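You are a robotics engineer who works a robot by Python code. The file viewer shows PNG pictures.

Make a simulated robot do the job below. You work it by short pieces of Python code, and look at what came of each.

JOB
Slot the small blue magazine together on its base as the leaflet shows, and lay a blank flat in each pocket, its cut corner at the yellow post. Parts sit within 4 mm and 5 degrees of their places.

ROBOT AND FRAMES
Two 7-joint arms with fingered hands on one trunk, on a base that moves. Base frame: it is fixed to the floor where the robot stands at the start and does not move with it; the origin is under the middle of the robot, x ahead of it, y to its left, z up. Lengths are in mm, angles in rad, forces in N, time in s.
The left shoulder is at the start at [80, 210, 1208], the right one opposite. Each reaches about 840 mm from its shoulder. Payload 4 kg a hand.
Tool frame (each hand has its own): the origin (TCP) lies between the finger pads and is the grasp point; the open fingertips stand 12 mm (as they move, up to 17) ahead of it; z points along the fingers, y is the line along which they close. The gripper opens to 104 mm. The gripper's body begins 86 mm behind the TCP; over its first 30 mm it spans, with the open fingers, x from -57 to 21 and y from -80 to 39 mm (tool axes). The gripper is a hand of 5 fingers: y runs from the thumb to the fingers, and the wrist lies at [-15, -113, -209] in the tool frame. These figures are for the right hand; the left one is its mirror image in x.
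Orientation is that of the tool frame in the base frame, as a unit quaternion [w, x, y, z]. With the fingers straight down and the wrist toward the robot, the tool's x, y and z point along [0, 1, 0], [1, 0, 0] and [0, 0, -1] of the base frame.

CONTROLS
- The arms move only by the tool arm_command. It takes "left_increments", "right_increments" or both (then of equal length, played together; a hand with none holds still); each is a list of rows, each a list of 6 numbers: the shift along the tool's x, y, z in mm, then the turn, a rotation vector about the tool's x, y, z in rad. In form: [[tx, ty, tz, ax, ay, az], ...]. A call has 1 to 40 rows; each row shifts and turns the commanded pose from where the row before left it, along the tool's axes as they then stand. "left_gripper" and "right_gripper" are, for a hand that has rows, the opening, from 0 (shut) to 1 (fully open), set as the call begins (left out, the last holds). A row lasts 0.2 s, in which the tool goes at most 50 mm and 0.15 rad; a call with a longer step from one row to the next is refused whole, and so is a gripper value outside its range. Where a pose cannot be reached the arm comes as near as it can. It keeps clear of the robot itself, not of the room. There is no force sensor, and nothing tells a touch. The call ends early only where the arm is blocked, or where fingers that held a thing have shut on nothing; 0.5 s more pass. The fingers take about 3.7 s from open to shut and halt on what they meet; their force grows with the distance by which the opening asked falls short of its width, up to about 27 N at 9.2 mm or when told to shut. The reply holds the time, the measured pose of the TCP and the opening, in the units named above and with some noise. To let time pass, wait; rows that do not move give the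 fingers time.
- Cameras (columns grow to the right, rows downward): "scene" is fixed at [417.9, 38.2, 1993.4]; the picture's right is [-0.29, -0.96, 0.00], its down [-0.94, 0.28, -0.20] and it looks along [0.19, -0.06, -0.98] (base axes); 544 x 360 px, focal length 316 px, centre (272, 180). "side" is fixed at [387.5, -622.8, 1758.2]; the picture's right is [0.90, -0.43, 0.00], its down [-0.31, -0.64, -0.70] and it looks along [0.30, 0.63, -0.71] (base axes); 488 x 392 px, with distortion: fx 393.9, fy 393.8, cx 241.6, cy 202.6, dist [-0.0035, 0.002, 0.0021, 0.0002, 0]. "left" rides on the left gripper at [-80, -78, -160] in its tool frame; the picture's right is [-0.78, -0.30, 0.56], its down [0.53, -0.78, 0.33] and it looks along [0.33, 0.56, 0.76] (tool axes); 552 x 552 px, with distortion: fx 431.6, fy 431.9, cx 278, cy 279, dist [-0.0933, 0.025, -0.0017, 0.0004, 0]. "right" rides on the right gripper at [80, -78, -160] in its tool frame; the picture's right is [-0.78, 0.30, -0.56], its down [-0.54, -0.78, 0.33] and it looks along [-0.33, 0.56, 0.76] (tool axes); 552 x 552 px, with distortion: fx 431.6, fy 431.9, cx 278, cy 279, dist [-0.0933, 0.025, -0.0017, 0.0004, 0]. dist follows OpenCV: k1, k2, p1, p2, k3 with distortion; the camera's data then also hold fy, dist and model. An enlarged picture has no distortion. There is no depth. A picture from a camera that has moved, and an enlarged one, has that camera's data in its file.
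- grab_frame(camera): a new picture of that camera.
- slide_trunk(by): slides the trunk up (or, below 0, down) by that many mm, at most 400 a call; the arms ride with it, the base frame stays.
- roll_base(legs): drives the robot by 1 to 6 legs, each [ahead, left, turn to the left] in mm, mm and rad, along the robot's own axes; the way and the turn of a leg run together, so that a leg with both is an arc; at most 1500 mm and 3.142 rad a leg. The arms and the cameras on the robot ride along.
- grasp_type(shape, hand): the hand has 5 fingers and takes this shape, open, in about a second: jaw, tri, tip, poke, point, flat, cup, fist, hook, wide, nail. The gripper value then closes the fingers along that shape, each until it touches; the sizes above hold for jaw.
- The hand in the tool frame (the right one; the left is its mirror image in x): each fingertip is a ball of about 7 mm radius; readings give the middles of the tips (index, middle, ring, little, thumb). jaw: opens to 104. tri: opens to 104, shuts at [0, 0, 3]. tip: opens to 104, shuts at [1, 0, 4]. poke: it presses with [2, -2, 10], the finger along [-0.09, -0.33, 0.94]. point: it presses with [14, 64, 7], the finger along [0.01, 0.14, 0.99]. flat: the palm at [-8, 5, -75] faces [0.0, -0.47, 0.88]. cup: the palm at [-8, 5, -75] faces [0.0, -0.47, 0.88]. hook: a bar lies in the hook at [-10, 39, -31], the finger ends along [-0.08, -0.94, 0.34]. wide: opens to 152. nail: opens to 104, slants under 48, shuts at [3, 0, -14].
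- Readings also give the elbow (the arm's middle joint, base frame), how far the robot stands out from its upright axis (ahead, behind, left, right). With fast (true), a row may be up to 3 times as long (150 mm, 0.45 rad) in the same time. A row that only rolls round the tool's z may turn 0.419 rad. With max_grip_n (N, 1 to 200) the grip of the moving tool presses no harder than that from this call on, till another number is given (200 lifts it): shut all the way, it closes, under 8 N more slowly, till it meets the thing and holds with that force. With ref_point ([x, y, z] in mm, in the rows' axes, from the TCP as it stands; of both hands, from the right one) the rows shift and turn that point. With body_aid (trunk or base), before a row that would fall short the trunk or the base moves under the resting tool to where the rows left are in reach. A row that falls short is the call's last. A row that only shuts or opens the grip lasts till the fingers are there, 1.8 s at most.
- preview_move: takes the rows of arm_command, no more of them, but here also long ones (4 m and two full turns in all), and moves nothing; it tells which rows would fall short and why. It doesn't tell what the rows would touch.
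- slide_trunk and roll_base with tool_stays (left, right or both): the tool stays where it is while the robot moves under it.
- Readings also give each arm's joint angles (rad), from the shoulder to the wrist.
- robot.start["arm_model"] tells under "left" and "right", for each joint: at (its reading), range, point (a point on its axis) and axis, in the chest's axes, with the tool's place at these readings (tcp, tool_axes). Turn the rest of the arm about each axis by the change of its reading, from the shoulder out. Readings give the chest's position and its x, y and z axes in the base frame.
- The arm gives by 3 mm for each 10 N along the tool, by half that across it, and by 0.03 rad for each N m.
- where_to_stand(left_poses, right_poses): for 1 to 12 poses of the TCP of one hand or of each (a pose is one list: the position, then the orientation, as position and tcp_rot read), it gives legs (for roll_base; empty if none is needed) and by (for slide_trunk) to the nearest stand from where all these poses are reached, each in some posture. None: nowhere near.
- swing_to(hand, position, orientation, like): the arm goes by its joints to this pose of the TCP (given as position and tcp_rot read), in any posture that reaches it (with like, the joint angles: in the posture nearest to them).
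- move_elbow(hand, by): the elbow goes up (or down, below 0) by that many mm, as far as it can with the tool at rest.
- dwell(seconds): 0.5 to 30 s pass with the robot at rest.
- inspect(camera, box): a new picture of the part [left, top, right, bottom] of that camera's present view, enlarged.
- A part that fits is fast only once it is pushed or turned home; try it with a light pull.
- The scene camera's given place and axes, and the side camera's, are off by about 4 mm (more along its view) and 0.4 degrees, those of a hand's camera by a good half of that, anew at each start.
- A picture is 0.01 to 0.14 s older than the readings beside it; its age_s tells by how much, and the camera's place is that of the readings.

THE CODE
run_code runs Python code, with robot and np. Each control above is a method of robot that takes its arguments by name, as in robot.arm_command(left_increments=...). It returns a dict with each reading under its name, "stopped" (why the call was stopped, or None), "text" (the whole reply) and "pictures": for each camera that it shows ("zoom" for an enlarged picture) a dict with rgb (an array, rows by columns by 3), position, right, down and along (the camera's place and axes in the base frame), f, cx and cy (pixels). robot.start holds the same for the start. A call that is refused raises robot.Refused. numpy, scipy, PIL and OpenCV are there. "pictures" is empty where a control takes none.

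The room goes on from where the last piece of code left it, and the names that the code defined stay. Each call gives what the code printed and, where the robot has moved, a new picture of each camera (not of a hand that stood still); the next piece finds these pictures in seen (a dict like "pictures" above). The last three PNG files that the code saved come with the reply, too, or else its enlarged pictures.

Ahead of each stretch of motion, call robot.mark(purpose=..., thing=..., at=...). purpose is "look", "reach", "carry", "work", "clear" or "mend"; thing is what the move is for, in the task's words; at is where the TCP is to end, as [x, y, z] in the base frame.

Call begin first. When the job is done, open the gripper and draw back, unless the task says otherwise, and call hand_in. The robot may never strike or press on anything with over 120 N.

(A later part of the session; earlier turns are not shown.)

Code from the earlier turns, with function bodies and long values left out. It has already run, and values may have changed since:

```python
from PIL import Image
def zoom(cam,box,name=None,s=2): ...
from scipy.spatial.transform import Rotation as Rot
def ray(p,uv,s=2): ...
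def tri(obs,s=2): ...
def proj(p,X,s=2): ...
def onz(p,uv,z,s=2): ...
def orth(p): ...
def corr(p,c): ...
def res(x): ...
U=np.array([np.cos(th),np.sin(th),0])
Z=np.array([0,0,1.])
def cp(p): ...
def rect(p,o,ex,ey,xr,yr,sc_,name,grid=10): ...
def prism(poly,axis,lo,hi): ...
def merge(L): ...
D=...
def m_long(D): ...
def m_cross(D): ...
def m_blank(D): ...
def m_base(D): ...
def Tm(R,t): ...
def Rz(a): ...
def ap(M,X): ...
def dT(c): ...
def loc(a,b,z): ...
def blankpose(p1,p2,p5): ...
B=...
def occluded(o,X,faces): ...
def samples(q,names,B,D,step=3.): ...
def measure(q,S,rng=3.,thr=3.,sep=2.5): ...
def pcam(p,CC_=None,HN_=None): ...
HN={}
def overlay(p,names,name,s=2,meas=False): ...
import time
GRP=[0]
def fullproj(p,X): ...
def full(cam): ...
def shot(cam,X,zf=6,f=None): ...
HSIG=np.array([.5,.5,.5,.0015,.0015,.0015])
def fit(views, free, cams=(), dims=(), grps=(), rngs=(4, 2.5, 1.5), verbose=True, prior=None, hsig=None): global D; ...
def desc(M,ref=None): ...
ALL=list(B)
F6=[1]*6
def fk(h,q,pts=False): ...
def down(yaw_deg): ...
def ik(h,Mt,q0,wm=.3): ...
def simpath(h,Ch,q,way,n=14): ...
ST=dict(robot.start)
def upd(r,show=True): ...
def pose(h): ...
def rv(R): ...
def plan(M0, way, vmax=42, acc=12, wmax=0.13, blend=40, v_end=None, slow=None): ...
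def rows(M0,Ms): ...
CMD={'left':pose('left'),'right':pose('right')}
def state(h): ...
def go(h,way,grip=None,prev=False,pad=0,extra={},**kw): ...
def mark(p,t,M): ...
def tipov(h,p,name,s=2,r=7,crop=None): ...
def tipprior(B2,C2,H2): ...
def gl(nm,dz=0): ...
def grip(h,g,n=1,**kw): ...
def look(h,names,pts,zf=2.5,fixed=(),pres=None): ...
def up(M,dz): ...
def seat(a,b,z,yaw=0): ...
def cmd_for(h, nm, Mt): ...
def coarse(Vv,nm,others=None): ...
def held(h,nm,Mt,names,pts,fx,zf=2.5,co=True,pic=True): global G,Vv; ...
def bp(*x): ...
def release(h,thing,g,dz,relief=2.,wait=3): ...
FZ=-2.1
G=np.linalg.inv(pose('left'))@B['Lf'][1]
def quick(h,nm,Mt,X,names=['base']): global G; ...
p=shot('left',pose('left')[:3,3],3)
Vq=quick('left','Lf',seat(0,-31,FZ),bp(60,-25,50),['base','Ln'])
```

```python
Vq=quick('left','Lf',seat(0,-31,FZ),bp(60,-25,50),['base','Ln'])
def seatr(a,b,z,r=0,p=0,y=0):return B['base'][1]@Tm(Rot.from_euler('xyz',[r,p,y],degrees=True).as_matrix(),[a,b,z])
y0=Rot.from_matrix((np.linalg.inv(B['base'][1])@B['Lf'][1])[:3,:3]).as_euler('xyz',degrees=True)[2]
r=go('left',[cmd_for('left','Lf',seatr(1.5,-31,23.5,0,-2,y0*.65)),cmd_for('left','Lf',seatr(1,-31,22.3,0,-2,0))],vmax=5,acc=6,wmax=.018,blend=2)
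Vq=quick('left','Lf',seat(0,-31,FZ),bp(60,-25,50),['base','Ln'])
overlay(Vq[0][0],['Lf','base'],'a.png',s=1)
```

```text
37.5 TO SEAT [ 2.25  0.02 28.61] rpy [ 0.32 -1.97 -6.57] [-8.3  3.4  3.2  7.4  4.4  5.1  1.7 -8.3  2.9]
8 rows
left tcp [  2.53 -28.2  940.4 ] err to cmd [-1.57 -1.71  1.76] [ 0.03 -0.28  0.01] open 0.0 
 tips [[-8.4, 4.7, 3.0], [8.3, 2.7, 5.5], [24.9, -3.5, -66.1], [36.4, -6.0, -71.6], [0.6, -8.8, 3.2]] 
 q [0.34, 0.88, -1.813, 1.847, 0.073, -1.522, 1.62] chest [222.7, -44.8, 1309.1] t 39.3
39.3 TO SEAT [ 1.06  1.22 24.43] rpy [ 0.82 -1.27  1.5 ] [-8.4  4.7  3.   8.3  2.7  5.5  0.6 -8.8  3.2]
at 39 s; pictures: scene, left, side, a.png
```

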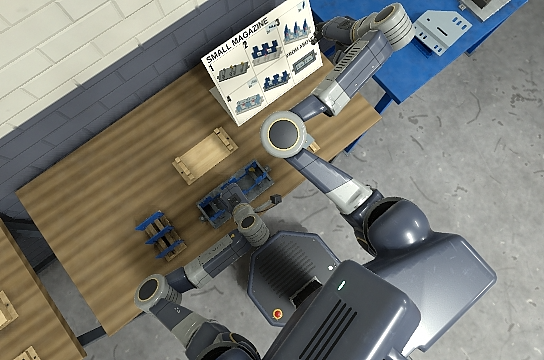

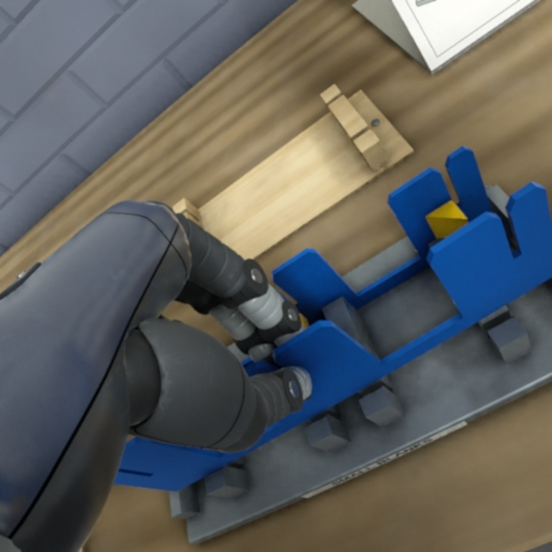

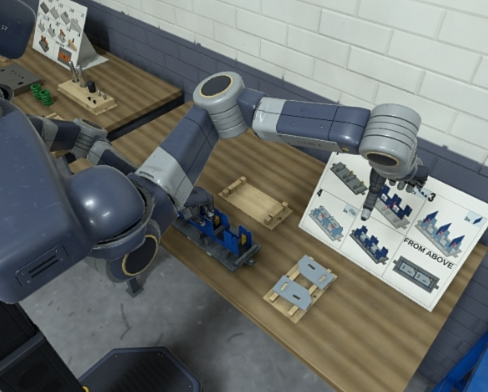

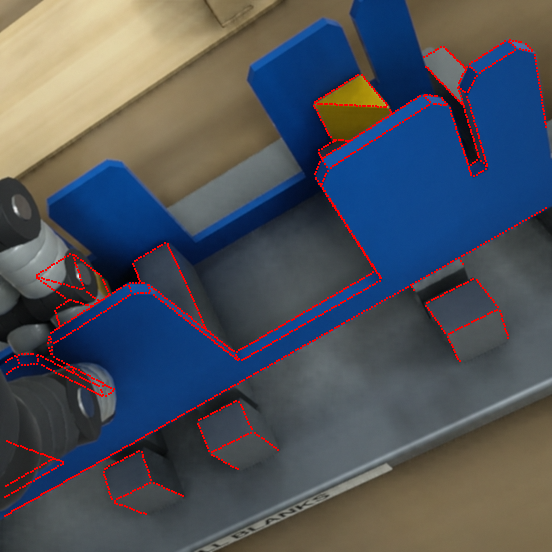

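```python
r=go('left',[cmd_for('left','Lf',seatr(.5,-31,21,0.5,-1.3,0.2)),cmd_for('left','Lf',seatr(0,-31,14,0,-.5,0.2))],vmax=3,acc=6,wmax=.012,blend=1)
Vq=quick('left','Lf',seat(0,-31,FZ),bp(60,-25,40),['base','Ln'])
overlay(Vq[0][0],['Lf','base'],'a.png',s=1)
```

```text
5 rows
left tcp [  3.79 -28.28 931.7 ] err to cmd [-0.01 -1.4   1.39] [-0.02 -0.2   0.26] open 0.0 
 tips [[-8.4, 4.7, 3.0], [9.6, 2.5, 3.7], [24.9, -3.5, -66.1], [36.4, -6.0, -71.6], [0.6, -8.8, 3.2]] 
 q [0.335, 0.89, -1.827, 1.824, 0.096, -1.494, 1.616] chest [223.7, -44.7, 1308.4] t 40.7
40.7 TO SEAT [ 0.17  0.   15.37] rpy [-0.18 -0.16  0.26] [-8.4  4.7  3.   9.6  2.5  3.7  0.6 -8.8  3.2]
at 41 s; pictures: scene, left, side, a.png
```

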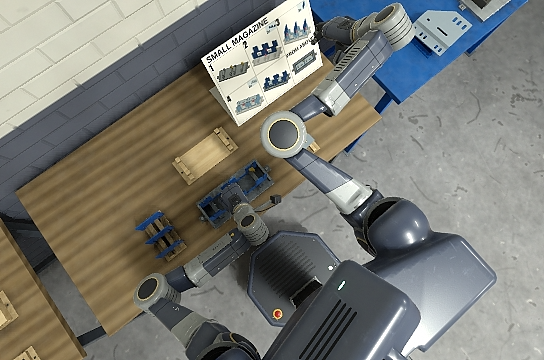

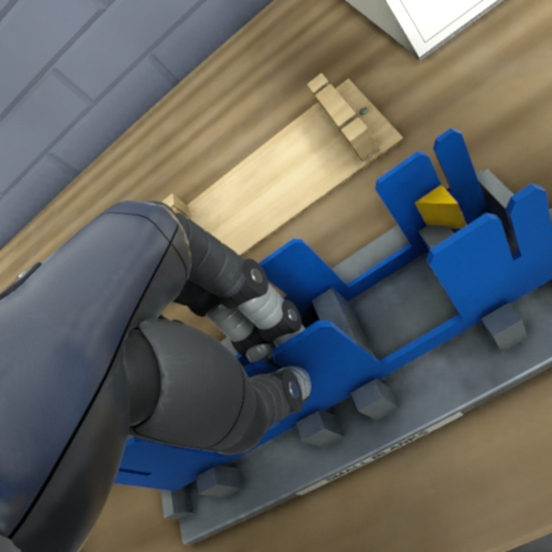

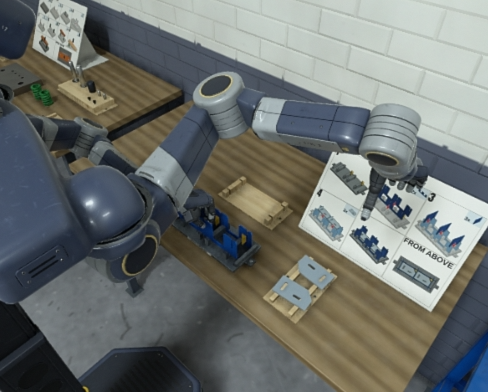

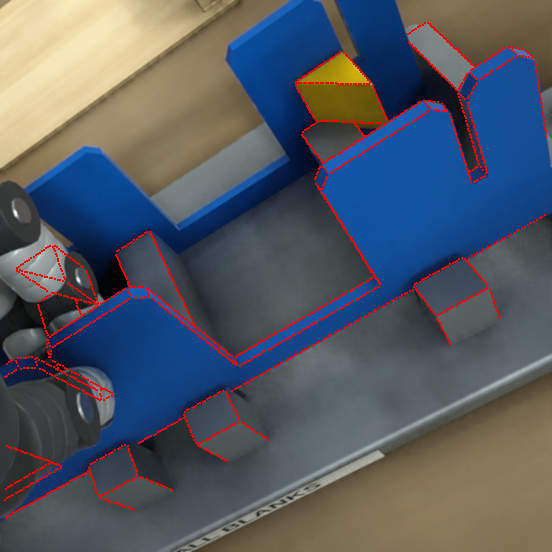

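```python
M=up(CMD['left'],-18.5);mark('work','second long blue plate',M)
r=go('left',[M],vmax=6,acc=5)
held('left','Lf',seat(0,-31,FZ),['base','Ln'],[bp(85,-15,30),bp(0,-20,30)],loc(0,-15,895))
```

```text
5 rows
left tcp [  4.   -26.96 914.7 ] err to cmd [ 0.2  -0.08  2.89] [-0.02 -0.2   0.1 ] open 0.0 
 tips [[-8.4, 4.7, 3.0], [9.6, 2.5, 3.7], [24.9, -3.5, -66.1], [36.4, -6.0, -71.6], [1.7, -9.1, 2.1]] 
 q [0.344, 0.864, -1.857, 1.785, 0.063, -1.456, 1.628] chest [223.2, -44.5, 1308.5] t 42.0
left/Lf n668 0.30; left/base n436 0.11; left/Ln n339 0.12; left/Lf n371 0.24; left/base n288 0.14; left/Ln n174 0.24; side/Lf n283 0.15; side/base n325 0.10; side/Ln n246 0.37; scene/Lf n203 0.12; scene/base n399 0.07; scene/Ln n243 0.20
Lf [  2.06 -29.93 859.6 ] rpy [-0.87 -0.01 -0.03] sd [0.03 0.04 0.06 0.03 0.04 0.02]
('left', 24) [-1.62 -0.81  1.45] [-0.13 -0.02  0.02]
in hand [ 4.64 -8.77 54.31] rpy [173.25  -3.16 177.96]
TO SEAT [-0.13 -0.24  0.01] rpy [-0.87 -0.01  0.09]
at 42 s; pictures: scene, left, side, a.png, b.png
```

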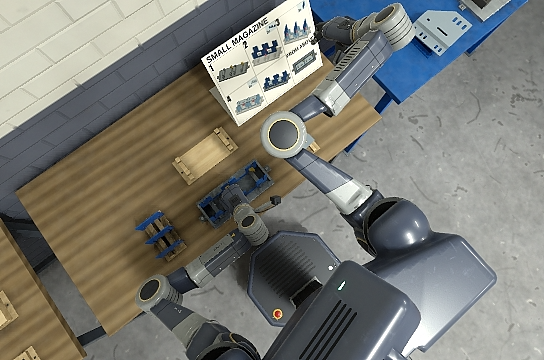

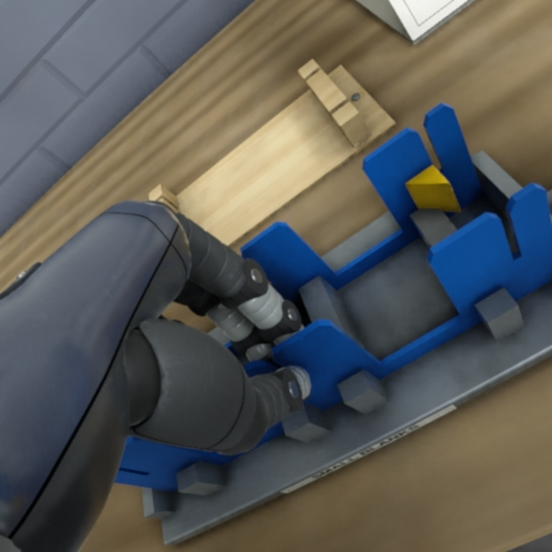

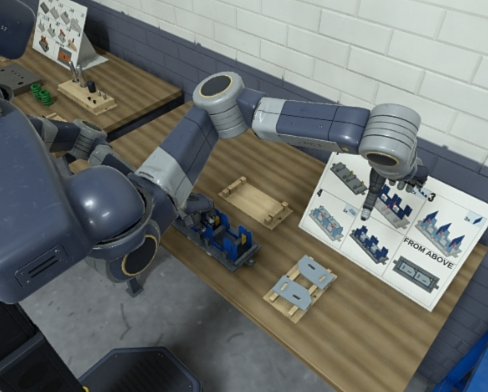

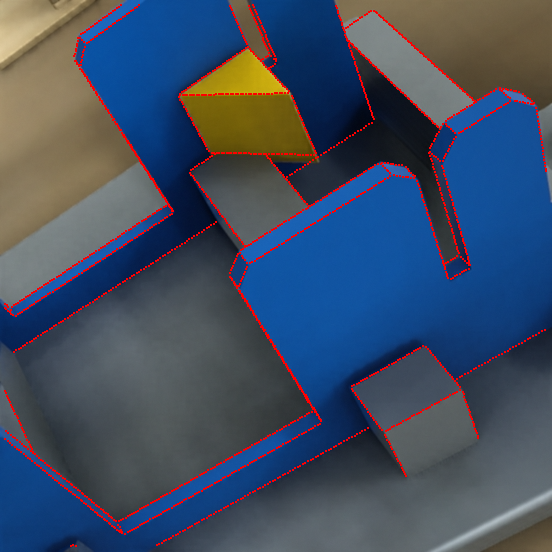

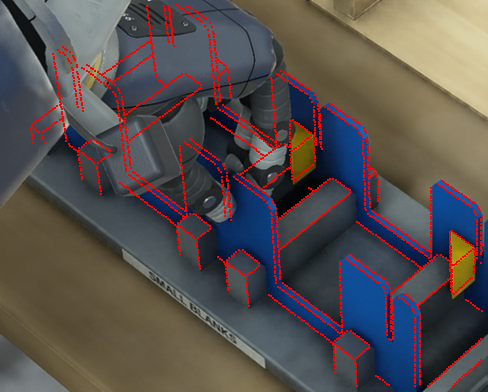

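```python
release('left','second long blue plate',.26,45)
def gc(nm,dz=0):return Tm(down(-.1),ap(B[nm][1],[0,0,50+dz]))
M=gc('C1');M[:3,3]+=.8*U-1*Z;mark('reach','first blue cross plate',M)
r=go('left',[up(M,64),M],vmax=38,acc=10,blend=25,slow=[(-30,0,14)])
Vv=look('left',['C1','C2','C3'],[loc(-280,10,890)],zf=2)+[(shot(c,loc(0,0,890)),['Ln','Lf','base'],ALL) for c in('side','scene')]
fit(Vv,{'Ln':F6,'Lf':F6},grps=[('left',GRP[0])],rngs=(8,4,2,1.5),hsig=HSIG*2)
print('in hand',desc(B['C1'][1],pose('left')));print('Ln seat',desc(B['Ln'][1],seat(0,31,FZ)));print('Lf seat',desc(B['Lf'][1],seat(0,-31,FZ)))
overlay(Vv[0][0],['C1','C2','C3'],'a.png',s=1);overlay(Vv[1][0],['Ln','Lf'],'b.png',s=1)
```

```text
left tcp [  2.82 -26.15 958.7 ] err to cmd [-0.98  0.73  1.89] [-0.12 -0.27  0.26] open 28.7 
 tips [[-9.0, 20.6, 3.0], [8.5, 21.0, 4.1], [25.8, -7.3, -54.9], [35.8, -8.1, -62.5], [0.2, -20.2, 3.4]] 
 q [0.323, 0.923, -1.763, 1.88, 0.148, -1.559, 1.578] chest [223.4, -44.8, 1308.1] t 43.8
14 rows
left tcp [-288.37  -15.88  904.1 ] err to cmd [-0.63  1.44  0.51] [-0.03  0.25 -0.18] open 28.6 
 tips [[-9.0, 20.6, 3.0], [8.9, 21.0, 4.0], [25.8, -7.3, -54.9], [35.8, -8.1, -62.5], [0.2, -20.2, 3.4]] 
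 q [1.365, 1.23, -2.178, 1.932, 0.351, -0.799, 1.159] chest [221.6, -43.7, 1309.0] t 47.6
left/C1 n260 0.12; left/C2 n310 0.10; left/C3 n71 0.08; side/Ln n466 0.08; side/Lf n433 0.13; side/base n469 0.15; scene/Ln n276 0.21; scene/Lf n316 0.18; scene/base n496 0.06
Ln [  2.03  32.13 859.53] rpy [ 0.02  0.04 -0.03] sd [0.07 0.06 0.11 0.05 0.06 0.02]
Lf [  1.9  -29.95 859.45] rpy [-0.01  0.04 -0.06] sd [0.07 0.06 0.11 0.05 0.07 0.02]
('left', 26) [ 1.26 -0.33 -0.38] [-0.05  0.    0.07]
in hand [-0.8  -2.17 49.51] rpy [-179.92    0.19  179.81]
Ln seat [-0.29 -0.18 -0.07] rpy [0.02 0.04 0.09]
Lf seat [-0.29 -0.26 -0.15] rpy [-0.01  0.04  0.05]
at 48 s; pictures: scene, left, side, a.png, b.png
```

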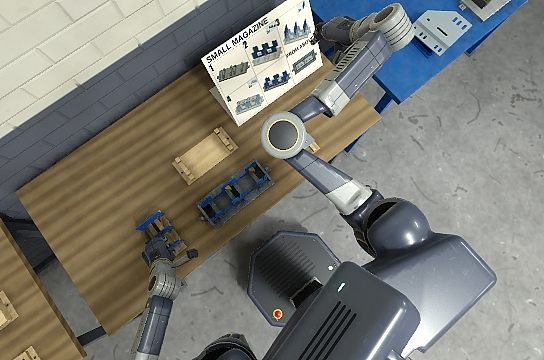

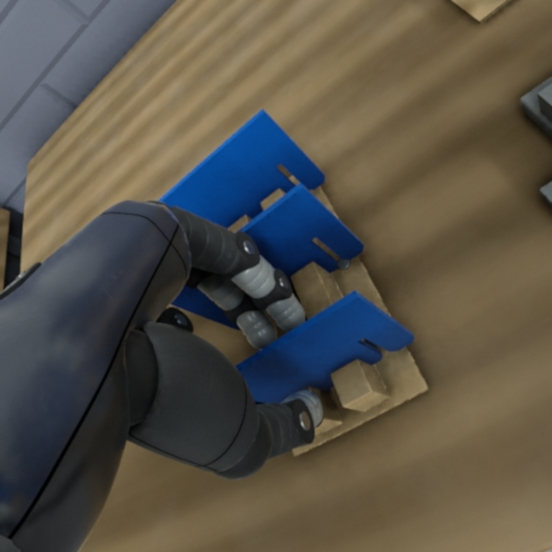

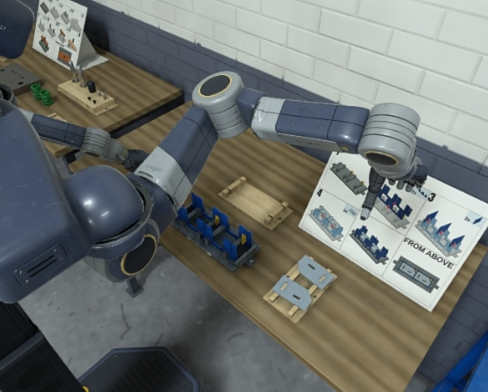

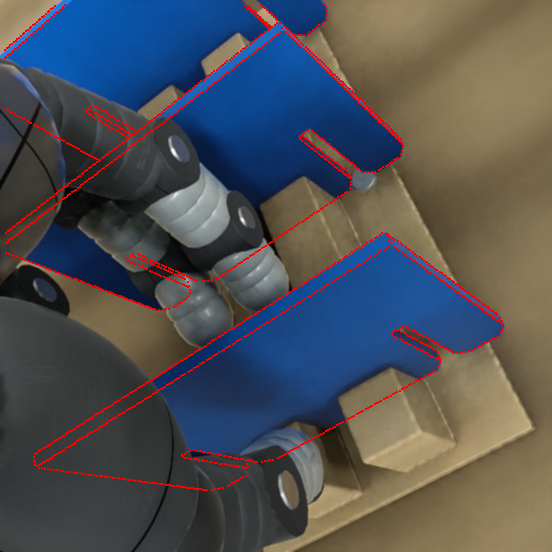

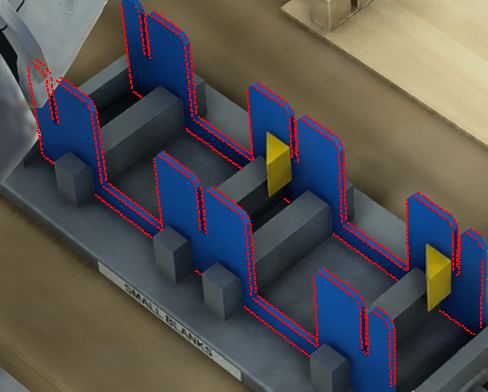

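```python
def pinch(nm,tgt):
    global G
    M=CMD['left'].copy();d=tgt[:3,3]-pose('left')[:3,3];d[2]=0;M[:3,3]+=.8*d
    r=upd(robot.arm_command(left_increments=rows(CMD['left'],[M])+[[0.]*6]*6,left_gripper=0.));CMD['left']=M;state('left')
    G=np.linalg.inv(pose('left'))@B[nm][1]
def carry_cross(nm,a,thing):
    Mh=cmd_for('left',nm,seat(a,0,77,-90))
    way=[up(CMD['left'],108),up(Mh,24),Mh];kw=dict(vmax=36,acc=8,blend=30,slow=[(0,28,12)])
    r=go('left',way,prev=True,**kw)
    if 'every row is in reach' not in r['text']:return
    mark('carry',thing,cmd_for('left',nm,seat(a,0,FZ,-90)))
    go('left',way,**kw);chk(nm,a)
def chk(nm,a):held('left',nm,seat(a-.3,-.2,FZ,-90),['base','Ln','Lf'],[bp(a,-5,65)],loc(a,0,925),zf=2.2)
pinch('C1',gc('C1'));carry_cross('C1',106,'first blue cross plate')
```

```text
left tcp [-286.14  -18.62  903.9 ] err to cmd [1.11 0.49 0.31] [-0.13  0.19 -0.18] open 2.5 
 tips [[-8.6, 6.7, 2.9], [9.3, 7.1, 2.5], [25.0, -6.9, -56.7], [36.6, -8.2, -63.2], [0.4, -8.6, 2.0]] 
 q [1.368, 1.227, -2.182, 1.939, 0.346, -0.805, 1.161] chest [221.6, -43.6, 1309.0] t 49.5
22 every row is in reach
left fingertips at the last pose, as now bent (base frame): [[668.0, -8.0, 984.0], [684.0, -1.0, 985.0], [694.0, 18.0, 1044.0], [704.0, 23.0, 1051.0], [670.0, 10.0, 986.0]]
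22 rows
left tcp [106.45  -1.49 987.1 ] err to cmd [-0.19 -0.49 -0.6 ] [ 0.18 -0.07  0.13] open 0.0 
 tips [[-8.6, 6.7, 2.9], [8.5, 5.7, 4.2], [24.7, -4.9, -66.1], [37.5, -5.6, -70.5], [0.0, -7.0, 2.9]] 
 q [0.136, 1.417, -1.78, 1.342, 1.763, -0.737, -0.499] chest [223.9, -44.2, 1307.5] t 55.1
left/C1 n391 0.22; left/base n284 0.15; left/Ln n255 0.26; left/Lf n335 0.18; side/C1 n112 0.10; side/base n403 0.10; side/Ln n295 0.12; side/Lf n262 0.12; scene/C1 n58 0.27; scene/base n250 0.07; scene/Ln n147 0.22; scene/Lf n98 0.18
C1 [102.96   0.42 937.92] rpy [ -3.2    0.8  -87.98] sd [0.04 0.03 0.09 0.05 0.05 0.04]
('left', 28) [-0.46  0.83  0.44] [-0.03 -0.06  0.07]
in hand [ 1.81 -3.51 49.18] rpy [176.78  -0.69 177.99]
TO SEAT [ 0.49 -4.99 78.32] rpy [-3.2   0.8   2.14]
at 55 s; pictures: scene, left, side, a.png, b.png
```

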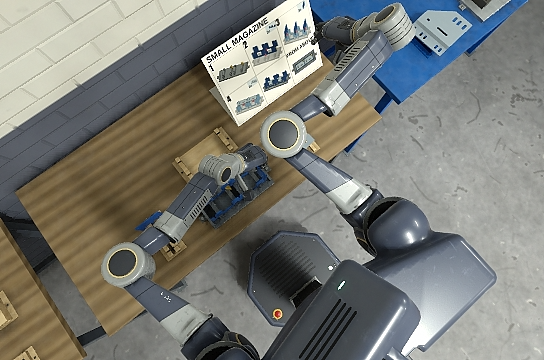

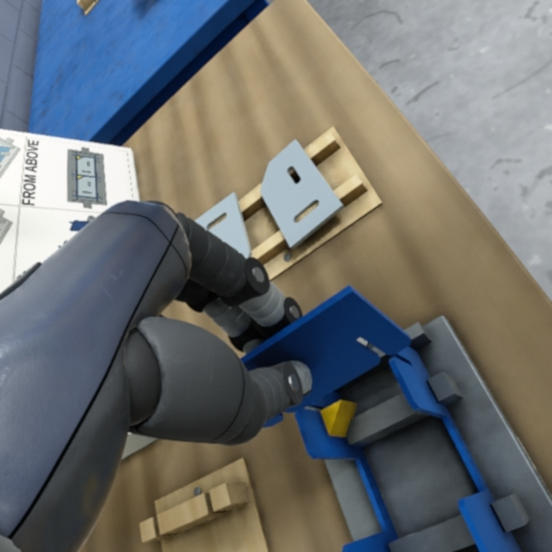

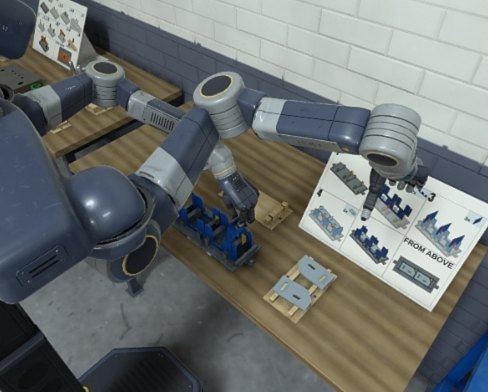

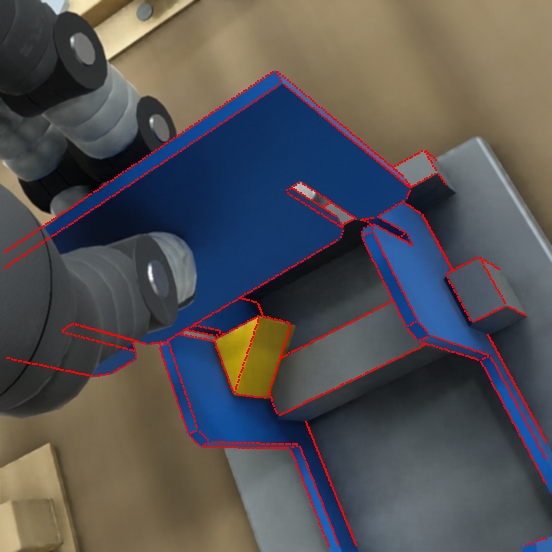

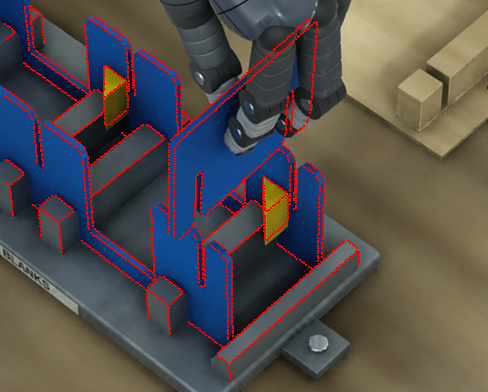

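```python
def enter(nm,a,bias=.6):
    go('left',[cmd_for('left',nm,seat(a-.3,-.2,72,-90)),cmd_for('left',nm,seat(a-.3+bias,-.2,49,-90))],vmax=7,acc=6,wmax=.03,blend=3);chk(nm,a)
enter('C1',106)
```

```text
7 rows
left tcp [109.79  -1.77 960.6 ] err to cmd [ 0.37 -1.81 -0.01] [-0.14  0.08 -0.05] open 0.9 
 tips [[-7.9, 6.8, 4.3], [10.1, 5.2, 2.5], [24.7, -4.9, -66.1], [37.5, -5.6, -70.5], [1.3, -7.5, 1.6]] 
 q [0.145, 1.314, -1.761, 1.274, 1.812, -0.719, -0.674] chest [223.9, -44.2, 1307.3] t 57.0
left/C1 n282 0.65; left/base n124 0.17; left/Ln n91 0.13; left/Lf n89 0.21; side/C1 n58 0.69; side/base n371 0.11; side/Ln n282 0.13; side/Lf n256 0.65; scene/C1 n57 0.35; scene/base n219 0.06; scene/Ln n155 0.23; scene/Lf n104 0.41
C1 [108.23  -5.93 911.16] rpy [ -0.63  -3.55 -90.63] sd [0.09 0.05 0.12 0.07 0.11 0.08]
('left', 29) [ 1.56 -1.02 -0.33] [-0.06 -0.17  0.05]
in hand [-3.46 -4.07 49.35] rpy [176.29   2.56 178.14]
TO SEAT [ 6.83  0.29 51.57] rpy [-0.63 -3.55 -0.52]
at 57 s; pictures: scene, left, side, a.png, b.png
```

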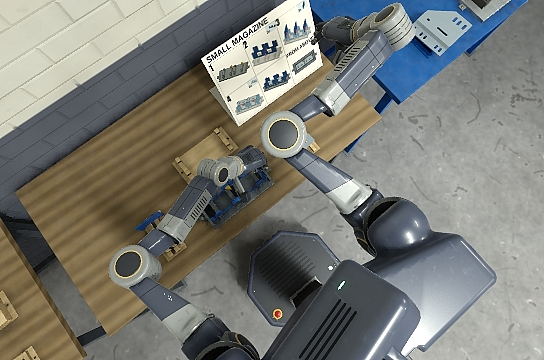

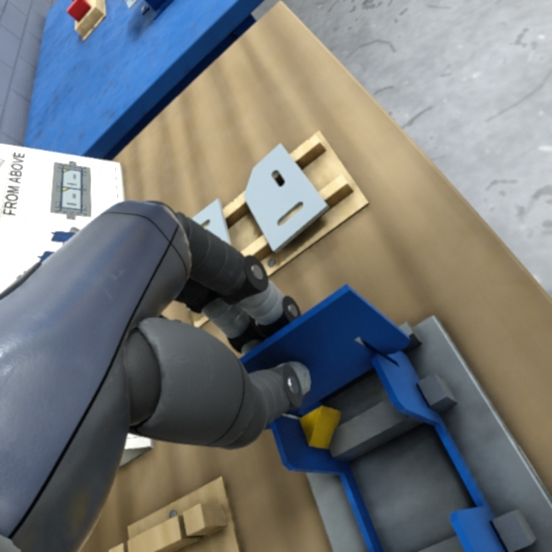

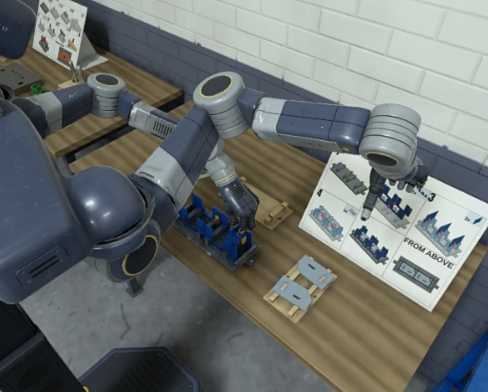

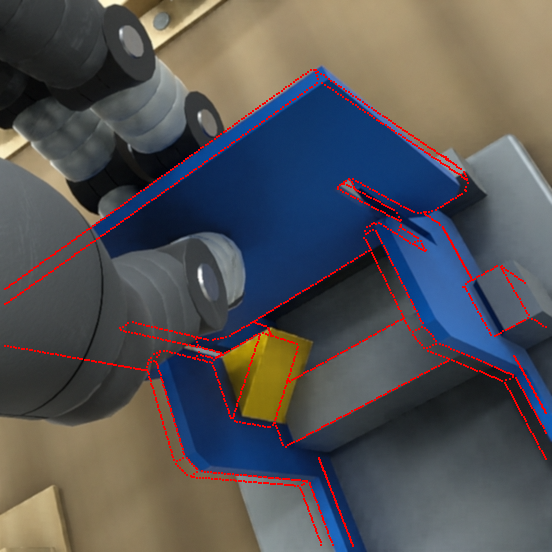

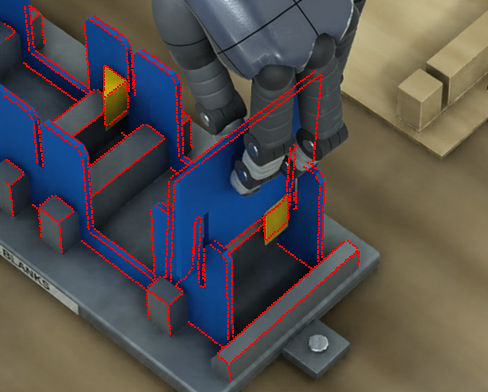

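```python
def score(views,names):
    s=0
    for p,_,pres in views:
        q=pcam(p);Bp={k:B[k] for k in set(pres)|set(names)}
        for m in measure(q,samples(q,names,Bp,D),1.):s+=(np.abs(m['o'])<.6).sum()
    return s
def refit(h,nm,Mt,names,Vv,pic=True,M0=None):
    global G
    g=(h,GRP[0]);M0=pose(h)@G if M0 is None else M0;B[nm][1]=M0;pres=[nm]+names
    Vh=[(p,names,pres) for p,_,_ in Vv if p['cam']==h];best=None
    for st in[(0,0),(1.5,0),(-1.5,0),(0,1.5),(0,-1.5)]:
        HN[g]=np.array([st[0],st[1],0,0,0,0.]);fit(Vh,{},grps=[g],rngs=(6,3,1.5),hsig=HSIG*2,verbose=False);s=score(Vh,names)
        if best is None or s>best[0]:best=(s,HN[g].copy())
    HN[g]=best[1];Vn=[(p,[nm],pres) for p,_,_ in Vv];starts=[M0];c=Tm(np.eye(3),[0,0,0 if nm[0]=='K' else 47])
    if nm[0]!='K':coarse(Vn,nm);starts.append(B[nm][1])
    rg=np.random.default_rng(1);starts+=[M0@c@dT(rg.normal(size=6)*[1,1,1,.03,.015,.025])@np.linalg.inv(c) for i in range(7)];rs=[]
    for M in starts:
        B[nm][1]=M
        try:fit(Vn,{nm:F6},rngs=(8,4,2,1.5),verbose=False);rs.append((score(Vn,[nm]),B[nm][1]))
        except Exception as e:pass
    print('scores',best[0],[int(s) for s,_ in rs]);B[nm][1]=max(rs,key=lambda t:t[0])[1]
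    fit([(p,pres,pres) for p,_,_ in Vv],{nm:F6},grps=[g],rngs=(1.5,),hsig=HSIG*2)
    G=np.linalg.inv(pose(h))@B[nm][1]
    print('in hand',desc(B[nm][1],pose(h)));print('TO SEAT',desc(B[nm][1],Mt))
    if pic:overlay(Vv[0][0],pres,'a.png',s=1);overlay(Vv[-2][0],pres,'b.png',s=1)
def held(h,nm,Mt,names,pts,fx,zf=2.5):
    global Vv
    Vv=look(h,[nm]+names,pts,zf=zf,fixed=[('side',fx),('scene',fx)]);refit(h,nm,Mt,names,Vv)
t0=time.time();refit('left','C1',seat(105.7,-.2,FZ,-90),['base','Ln','Lf'],Vv,M0=seat(106.3,-1,49,-90));print(time.time()-t0)
```

```text
scores 664 [529, 529, 529, 529, 529, 529, 152, 233, 306]
left/C1 n395 0.19; left/base n286 0.20; left/Ln n259 0.17; left/Lf n275 0.28; side/C1 n105 0.29; side/base n376 0.11; side/Ln n282 0.13; side/Lf n253 0.66; scene/C1 n62 0.26; scene/base n219 0.06; scene/Ln n155 0.23; scene/Lf n107 0.39
C1 [107.97   0.03 911.74] rpy [ -0.47  -0.16 -89.3 ] sd [0.05 0.04 0.09 0.05 0.06 0.05]
('left', 29) [-0.05  0.76  0.89] [-0.06 -0.32  0.12]
in hand [ 2.48 -4.53 48.66] rpy [176.48  -0.89 177.  ]
TO SEAT [ 0.86  0.02 52.14] rpy [-0.47 -0.16  0.81]
16.48334050178528
at 57 s; pictures: a.png, b.png
```

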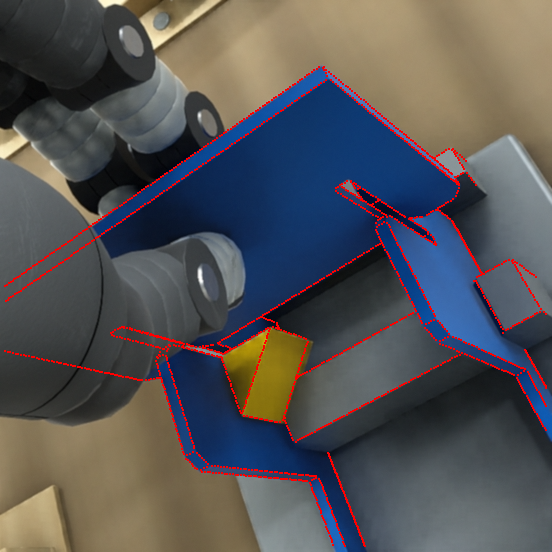

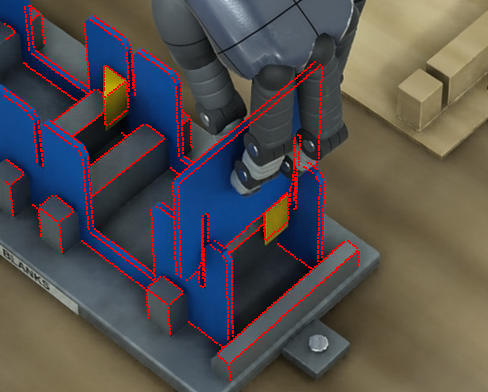

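```python
def deeper(nm,a,thing):
    mark('work',thing,cmd_for('left',nm,seat(a,0,FZ,-90)))
    go('left',[cmd_for('left',nm,seat(a+.1,-.1,45,-90)),cmd_for('left',nm,seat(a,-.2,22,-90))],vmax=7,acc=6,wmax=.03,blend=2);chk(nm,a)
deeper('C1',106,'first blue cross plate')
```

```text
6 rows
left tcp [107.96  -0.16 932.  ] err to cmd [-1.31 -0.91 -0.58] [0.   0.26 0.2 ] open 1.2 
 tips [[-7.9, 6.8, 4.3], [10.1, 5.2, 2.5], [24.7, -4.9, -66.1], [37.5, -5.6, -70.5], [1.3, -7.5, 1.6]] 
 q [0.136, 1.25, -1.772, 1.223, 1.808, -0.693, -0.745] chest [223.9, -44.2, 1307.6] t 58.6
scores 531 [448, 177, 449, 449, 224, 449, 226, 284, 237]
left/C1 n343 0.23; left/base n231 0.26; left/Ln n170 0.24; left/Lf n202 0.29; side/C1 n112 0.25; side/base n321 0.13; side/Ln n273 0.22; side/Lf n275 0.13; scene/C1 n53 0.66; scene/base n182 0.06; scene/Ln n96 0.27; scene/Lf n118 0.17
C1 [108.56   1.42 883.96] rpy [  0.86   0.31 -89.32] sd [0.06 0.05 0.08 0.05 0.06 0.07]
('left', 30) [-1.14 -0.13 -0.09] [ 0.   -0.    0.01]
in hand [ 2.08 -2.33 47.96] rpy [177.51  -1.1  176.46]
TO SEAT [-0.52  0.6  24.37] rpy [0.86 0.31 0.79]
at 59 s; pictures: scene, left, side, a.png, b.png
```

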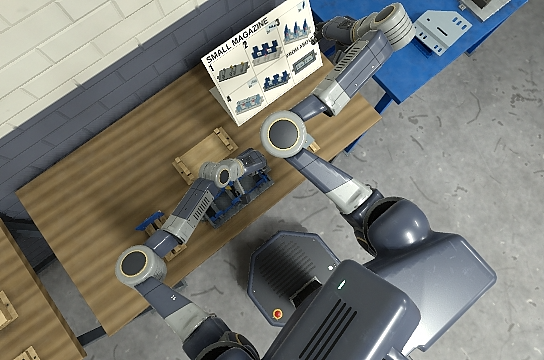

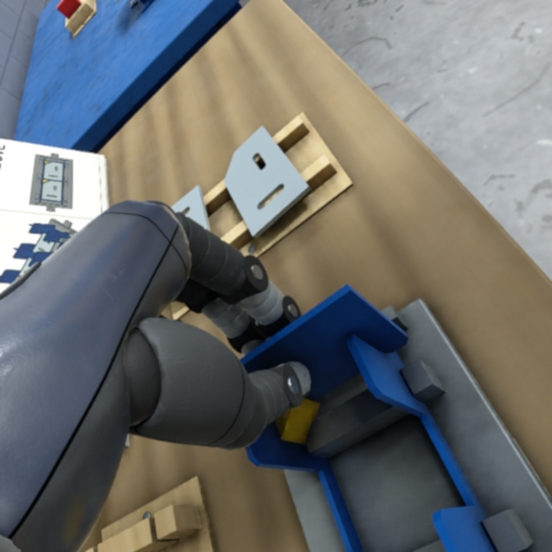

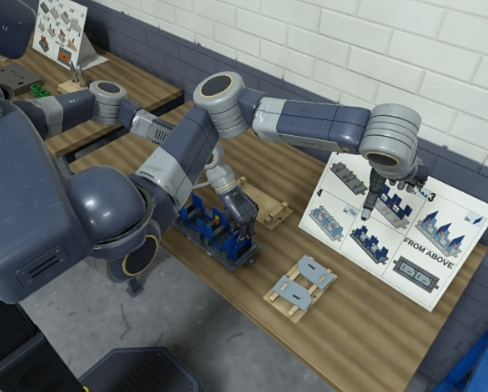

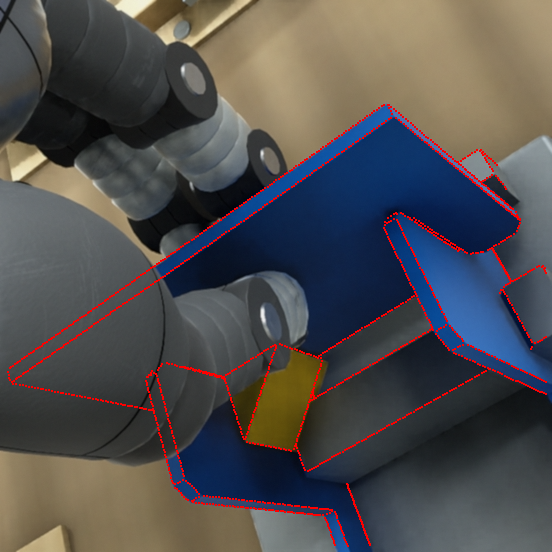

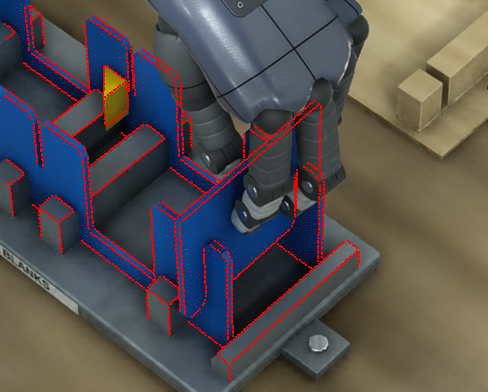

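```python
def home(nm,a):
    z=(np.linalg.inv(seat(a,0,FZ))@B[nm][1])[2,3]
    go('left',[up(CMD['left'],-z-3)],vmax=8,acc=5);G_=None
    global G
    G=np.linalg.inv(pose('left'))@seat(a-.3,-.2,FZ+.3,-90);chk(nm,a)
home('C1',106)
```

```text
5 rows
left tcp [108.37  -1.29 908.4 ] err to cmd [-0.91 -2.04  3.19] [0.09 0.12 0.22] open 1.8 
 tips [[-8.1, 6.9, 2.3], [10.1, 5.2, 2.5], [24.7, -4.9, -66.1], [37.5, -5.6, -70.5], [1.3, -7.5, 1.6]] 
 q [0.122, 1.194, -1.778, 1.171, 1.806, -0.667, -0.799] chest [222.5, -44.6, 1309.0] t 59.9
scores 480 [398, 26, 204, 399, 398, 399, 90, 166, 70]
left/C1 n247 0.25; left/base n166 0.26; left/Ln n152 0.21; left/Lf n211 0.25; side/C1 n127 0.15; side/base n324 0.12; side/Ln n208 0.14; side/Lf n261 0.37; scene/C1 n53 0.10; scene/base n180 0.08; scene/Ln n24 0.18; scene/Lf n129 0.37
C1 [107.94   1.45 859.48] rpy [ -0.06   0.22 -89.34] sd [0.07 0.12 0.09 0.1  0.08 0.11]
('left', 31) [-0.17  0.61  1.84] [-0.04 -0.34  0.09]
in hand [ 3.13 -3.57 48.76] rpy [176.45  -0.91 176.48]
TO SEAT [-0.55 -0.02 -0.11] rpy [-0.06  0.22  0.78]
at 60 s; pictures: scene, left, side, a.png, b.png
```

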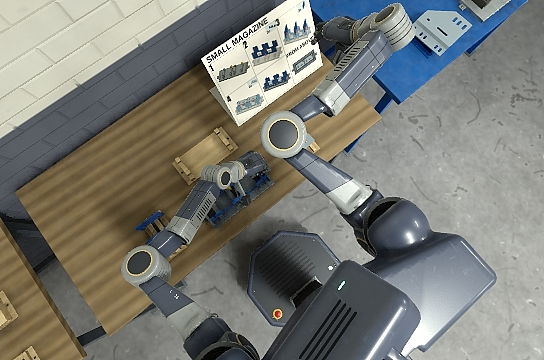

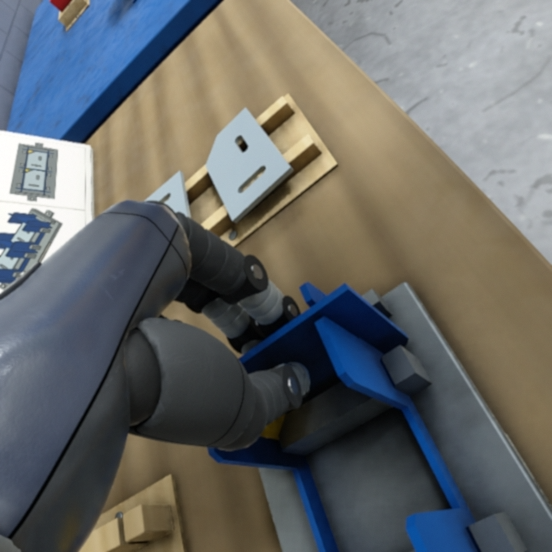

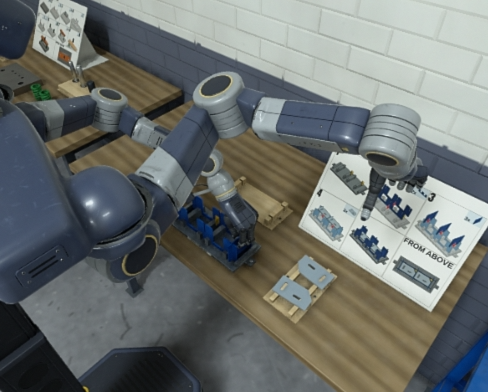

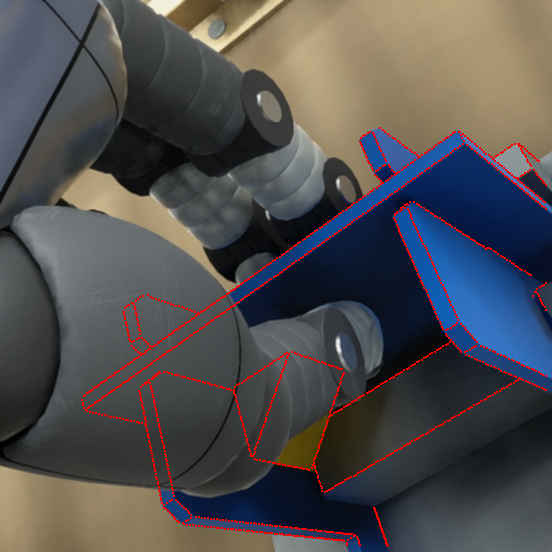

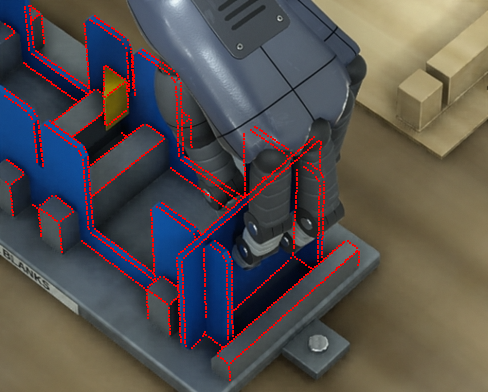

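```python
def next_cross(prev,prevname,a_prev,nm,name):
    release('left',prevname,.26,48)
    M=gc(nm);M[:3,3]+=-.5*U-.5*Z;mark('reach',name,M)
    go('left',[up(M,62),M],vmax=40,acc=10,blend=25,slow=[(-32,0,14)])
    Vv=look('left',[nm],[ap(B[nm][1],[10,0,40])],zf=2)+[(shot(c,loc(20,0,890)),['Ln','Lf','base',prev],ALL) for c in('side','scene')]
    fit(Vv,{'Ln':F6,'Lf':F6,prev:F6},grps=[('left',GRP[0])],rngs=(6,4,2,1.5),hsig=HSIG*2)
    print('in hand',desc(B[nm][1],pose('left')));print('Ln seat',desc(B['Ln'][1],seat(0,31,FZ)));print('Lf seat',desc(B['Lf'][1],seat(0,-31,FZ)));print(prev,'seat',desc(B[prev][1],seat(a_prev,0,FZ,-90)))
    overlay(Vv[0][0],[nm],'a.png',s=1);overlay(Vv[1][0],['Ln','Lf',prev],'b.png',s=1)
next_cross('C1','first blue cross plate',106,'C2','second blue cross plate')
```

```text
left tcp [107.35  -0.34 955.2 ] err to cmd [-1.93 -1.09  1.99] [0.11 0.23 0.33] open 27.6 
 tips [[-8.9, 19.9, 4.4], [8.8, 20.3, 3.7], [24.3, -7.3, -55.7], [36.0, -8.3, -62.1], [-0.6, -20.6, 3.2]] 
 q [0.148, 1.295, -1.761, 1.264, 1.81, -0.714, -0.703] chest [224.7, -43.8, 1308.1] t 61.8
19 rows
left tcp [-288.21   41.06  905.1 ] err to cmd [-0.55 -0.39  1.09] [ 0.1   0.06 -0.02] open 27.7 
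 tips [[-8.9, 19.9, 4.4], [8.8, 20.3, 3.7], [24.3, -7.3, -55.7], [36.0, -8.3, -62.1], [-0.6, -20.6, 3.2]] 
 q [1.215, 1.203, -2.028, 1.759, 0.508, -0.798, 1.037] chest [222.8, -43.9, 1307.2] t 66.8
left/C2 n269 0.16; side/Ln n442 0.09; side/Lf n456 0.13; side/base n455 0.13; side/C1 n200 0.14; scene/Ln n271 0.18; scene/Lf n276 0.17; scene/base n474 0.06; scene/C1 n111 0.16
Ln [  2.06  32.16 859.52] rpy [ 0.01  0.01 -0.04] sd [0.07 0.06 0.11 0.05 0.06 0.02]
Lf [  1.97 -29.89 859.48] rpy [-0.01  0.03 -0.06] sd [0.07 0.06 0.11 0.05 0.07 0.02]
C1 [108.     1.39 859.57] rpy [ -0.06   0.13 -89.39] sd [0.16 0.13 0.16 0.11 0.22 0.1 ]
('left', 33) [ 0.49 -0.07 -0.03] [ 0.01 -0.05  0.02]
in hand [-0.55  0.87 50.59] rpy [179.97   0.01 179.98]
Ln seat [-0.26 -0.15 -0.08] rpy [0.01 0.01 0.08]
Lf seat [-0.22 -0.2  -0.11] rpy [-0.01  0.03  0.06]
C1 seat [-0.3  -0.25 -0.02] rpy [-0.06  0.13  0.73]
at 67 s; pictures: scene, left, side, a.png, b.png
```

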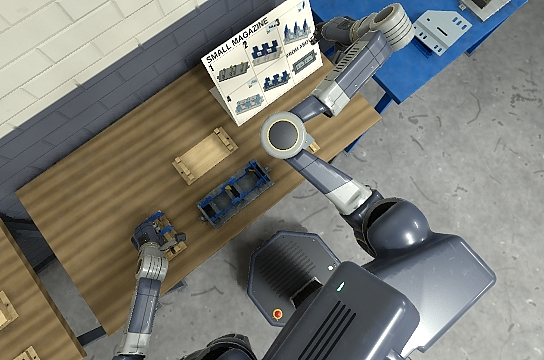

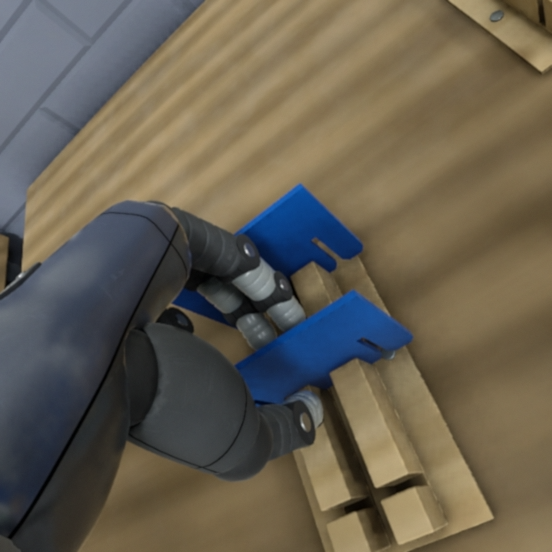

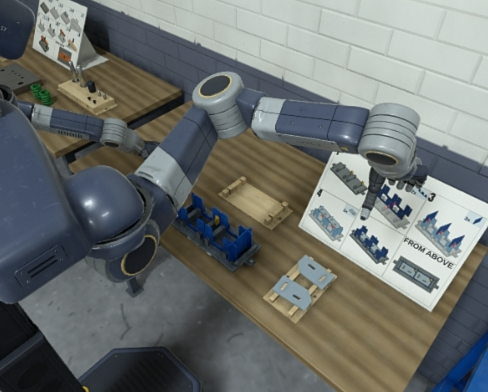

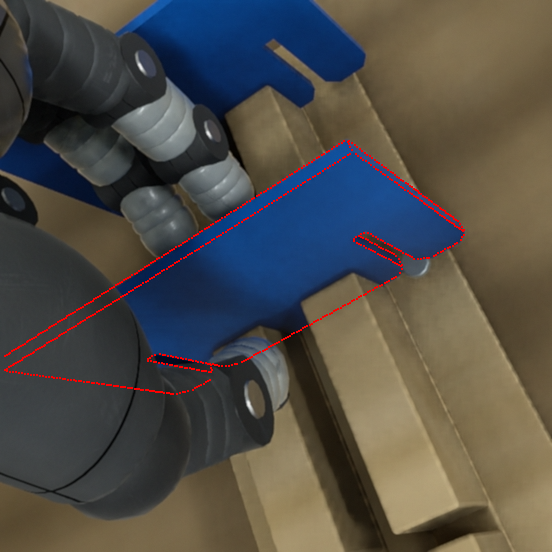

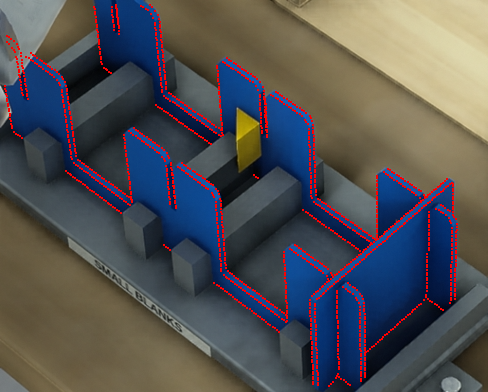

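```python
GE=Tm(Rot.from_euler('xyz',[176.8,-.5,179],degrees=True).as_matrix(),[1.2,-3.4,49.5])
STAT=['base','Ln','Lf','C1']
def chk(nm,a):held('left',nm,seat(a-.3,-.2,FZ,-90),STAT,[bp(a,-5,65)],loc(a,0,925),zf=2.2)
pinch('C2',gc('C2'));G=GE.copy();B['C2'][1]=pose('left')@G
carry_cross('C2',0,'second blue cross plate')
```

```text
left tcp [-287.9    42.88  905.  ] err to cmd [-0.68  0.72  0.99] [ 0.13  0.22 -0.11] open 0.0 
 tips [[-9.3, 5.4, 3.6], [6.7, 3.7, 2.9], [24.4, -6.0, -64.2], [37.0, -5.3, -70.0], [0.4, -7.5, 3.0]] 
 q [1.211, 1.201, -2.028, 1.756, 0.506, -0.798, 1.037] chest [222.9, -43.7, 1307.2] t 69.3
22 every row is in reach
left fingertips at the last pose, as now bent (base frame): [[628.0, 90.0, 985.0], [643.0, 97.0, 984.0], [655.0, 116.0, 1052.0], [667.0, 121.0, 1057.0], [632.0, 106.0, 984.0]]
22 rows
left tcp [  2.36   0.05 988.5 ] err to cmd [-1.19  0.28  1.17] [-0.26 -0.    0.08] open 0.0 
 tips [[-9.8, 6.1, 4.0], [8.2, 4.3, 4.4], [25.6, -4.3, -65.9], [36.7, -4.8, -70.4], [-0.7, -7.7, 3.3]] 
 q [0.501, 1.346, -1.754, 1.518, 1.827, -0.815, -0.754] chest [223.2, -44.4, 1307.9] t 74.6
scores 1044 [564, 233, 565, 119, 102, 302, 98, 166, 118]
left/C2 n434 0.24; left/base n465 0.11; left/Ln n227 0.21; left/Lf n399 0.26; left/C1 n7 0.09; side/C2 n149 0.20; side/base n317 0.15; side/Ln n318 0.14; side/Lf n342 0.20; side/C1 n122 0.17; scene/C2 n61 0.36; scene/base n409 0.06; scene/Ln n140 0.15; scene/Lf n261 0.15; scene/C1 n110 0.16
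C2 [  0.37  -2.35 938.73] rpy [ -0.88  -0.85 -85.93] sd [0.04 0.03 0.08 0.05 0.05 0.04]
('left', 35) [-0.48  0.21  1.34] [-0.07 -0.03 -0.03]
in hand [-1.62 -4.63 49.62] rpy [176.13  -0.34 174.98]
TO SEAT [ 3.46 -1.58 79.13] rpy [-0.88 -0.85  4.19]
at 75 s; pictures: scene, left, side, a.png, b.png
```

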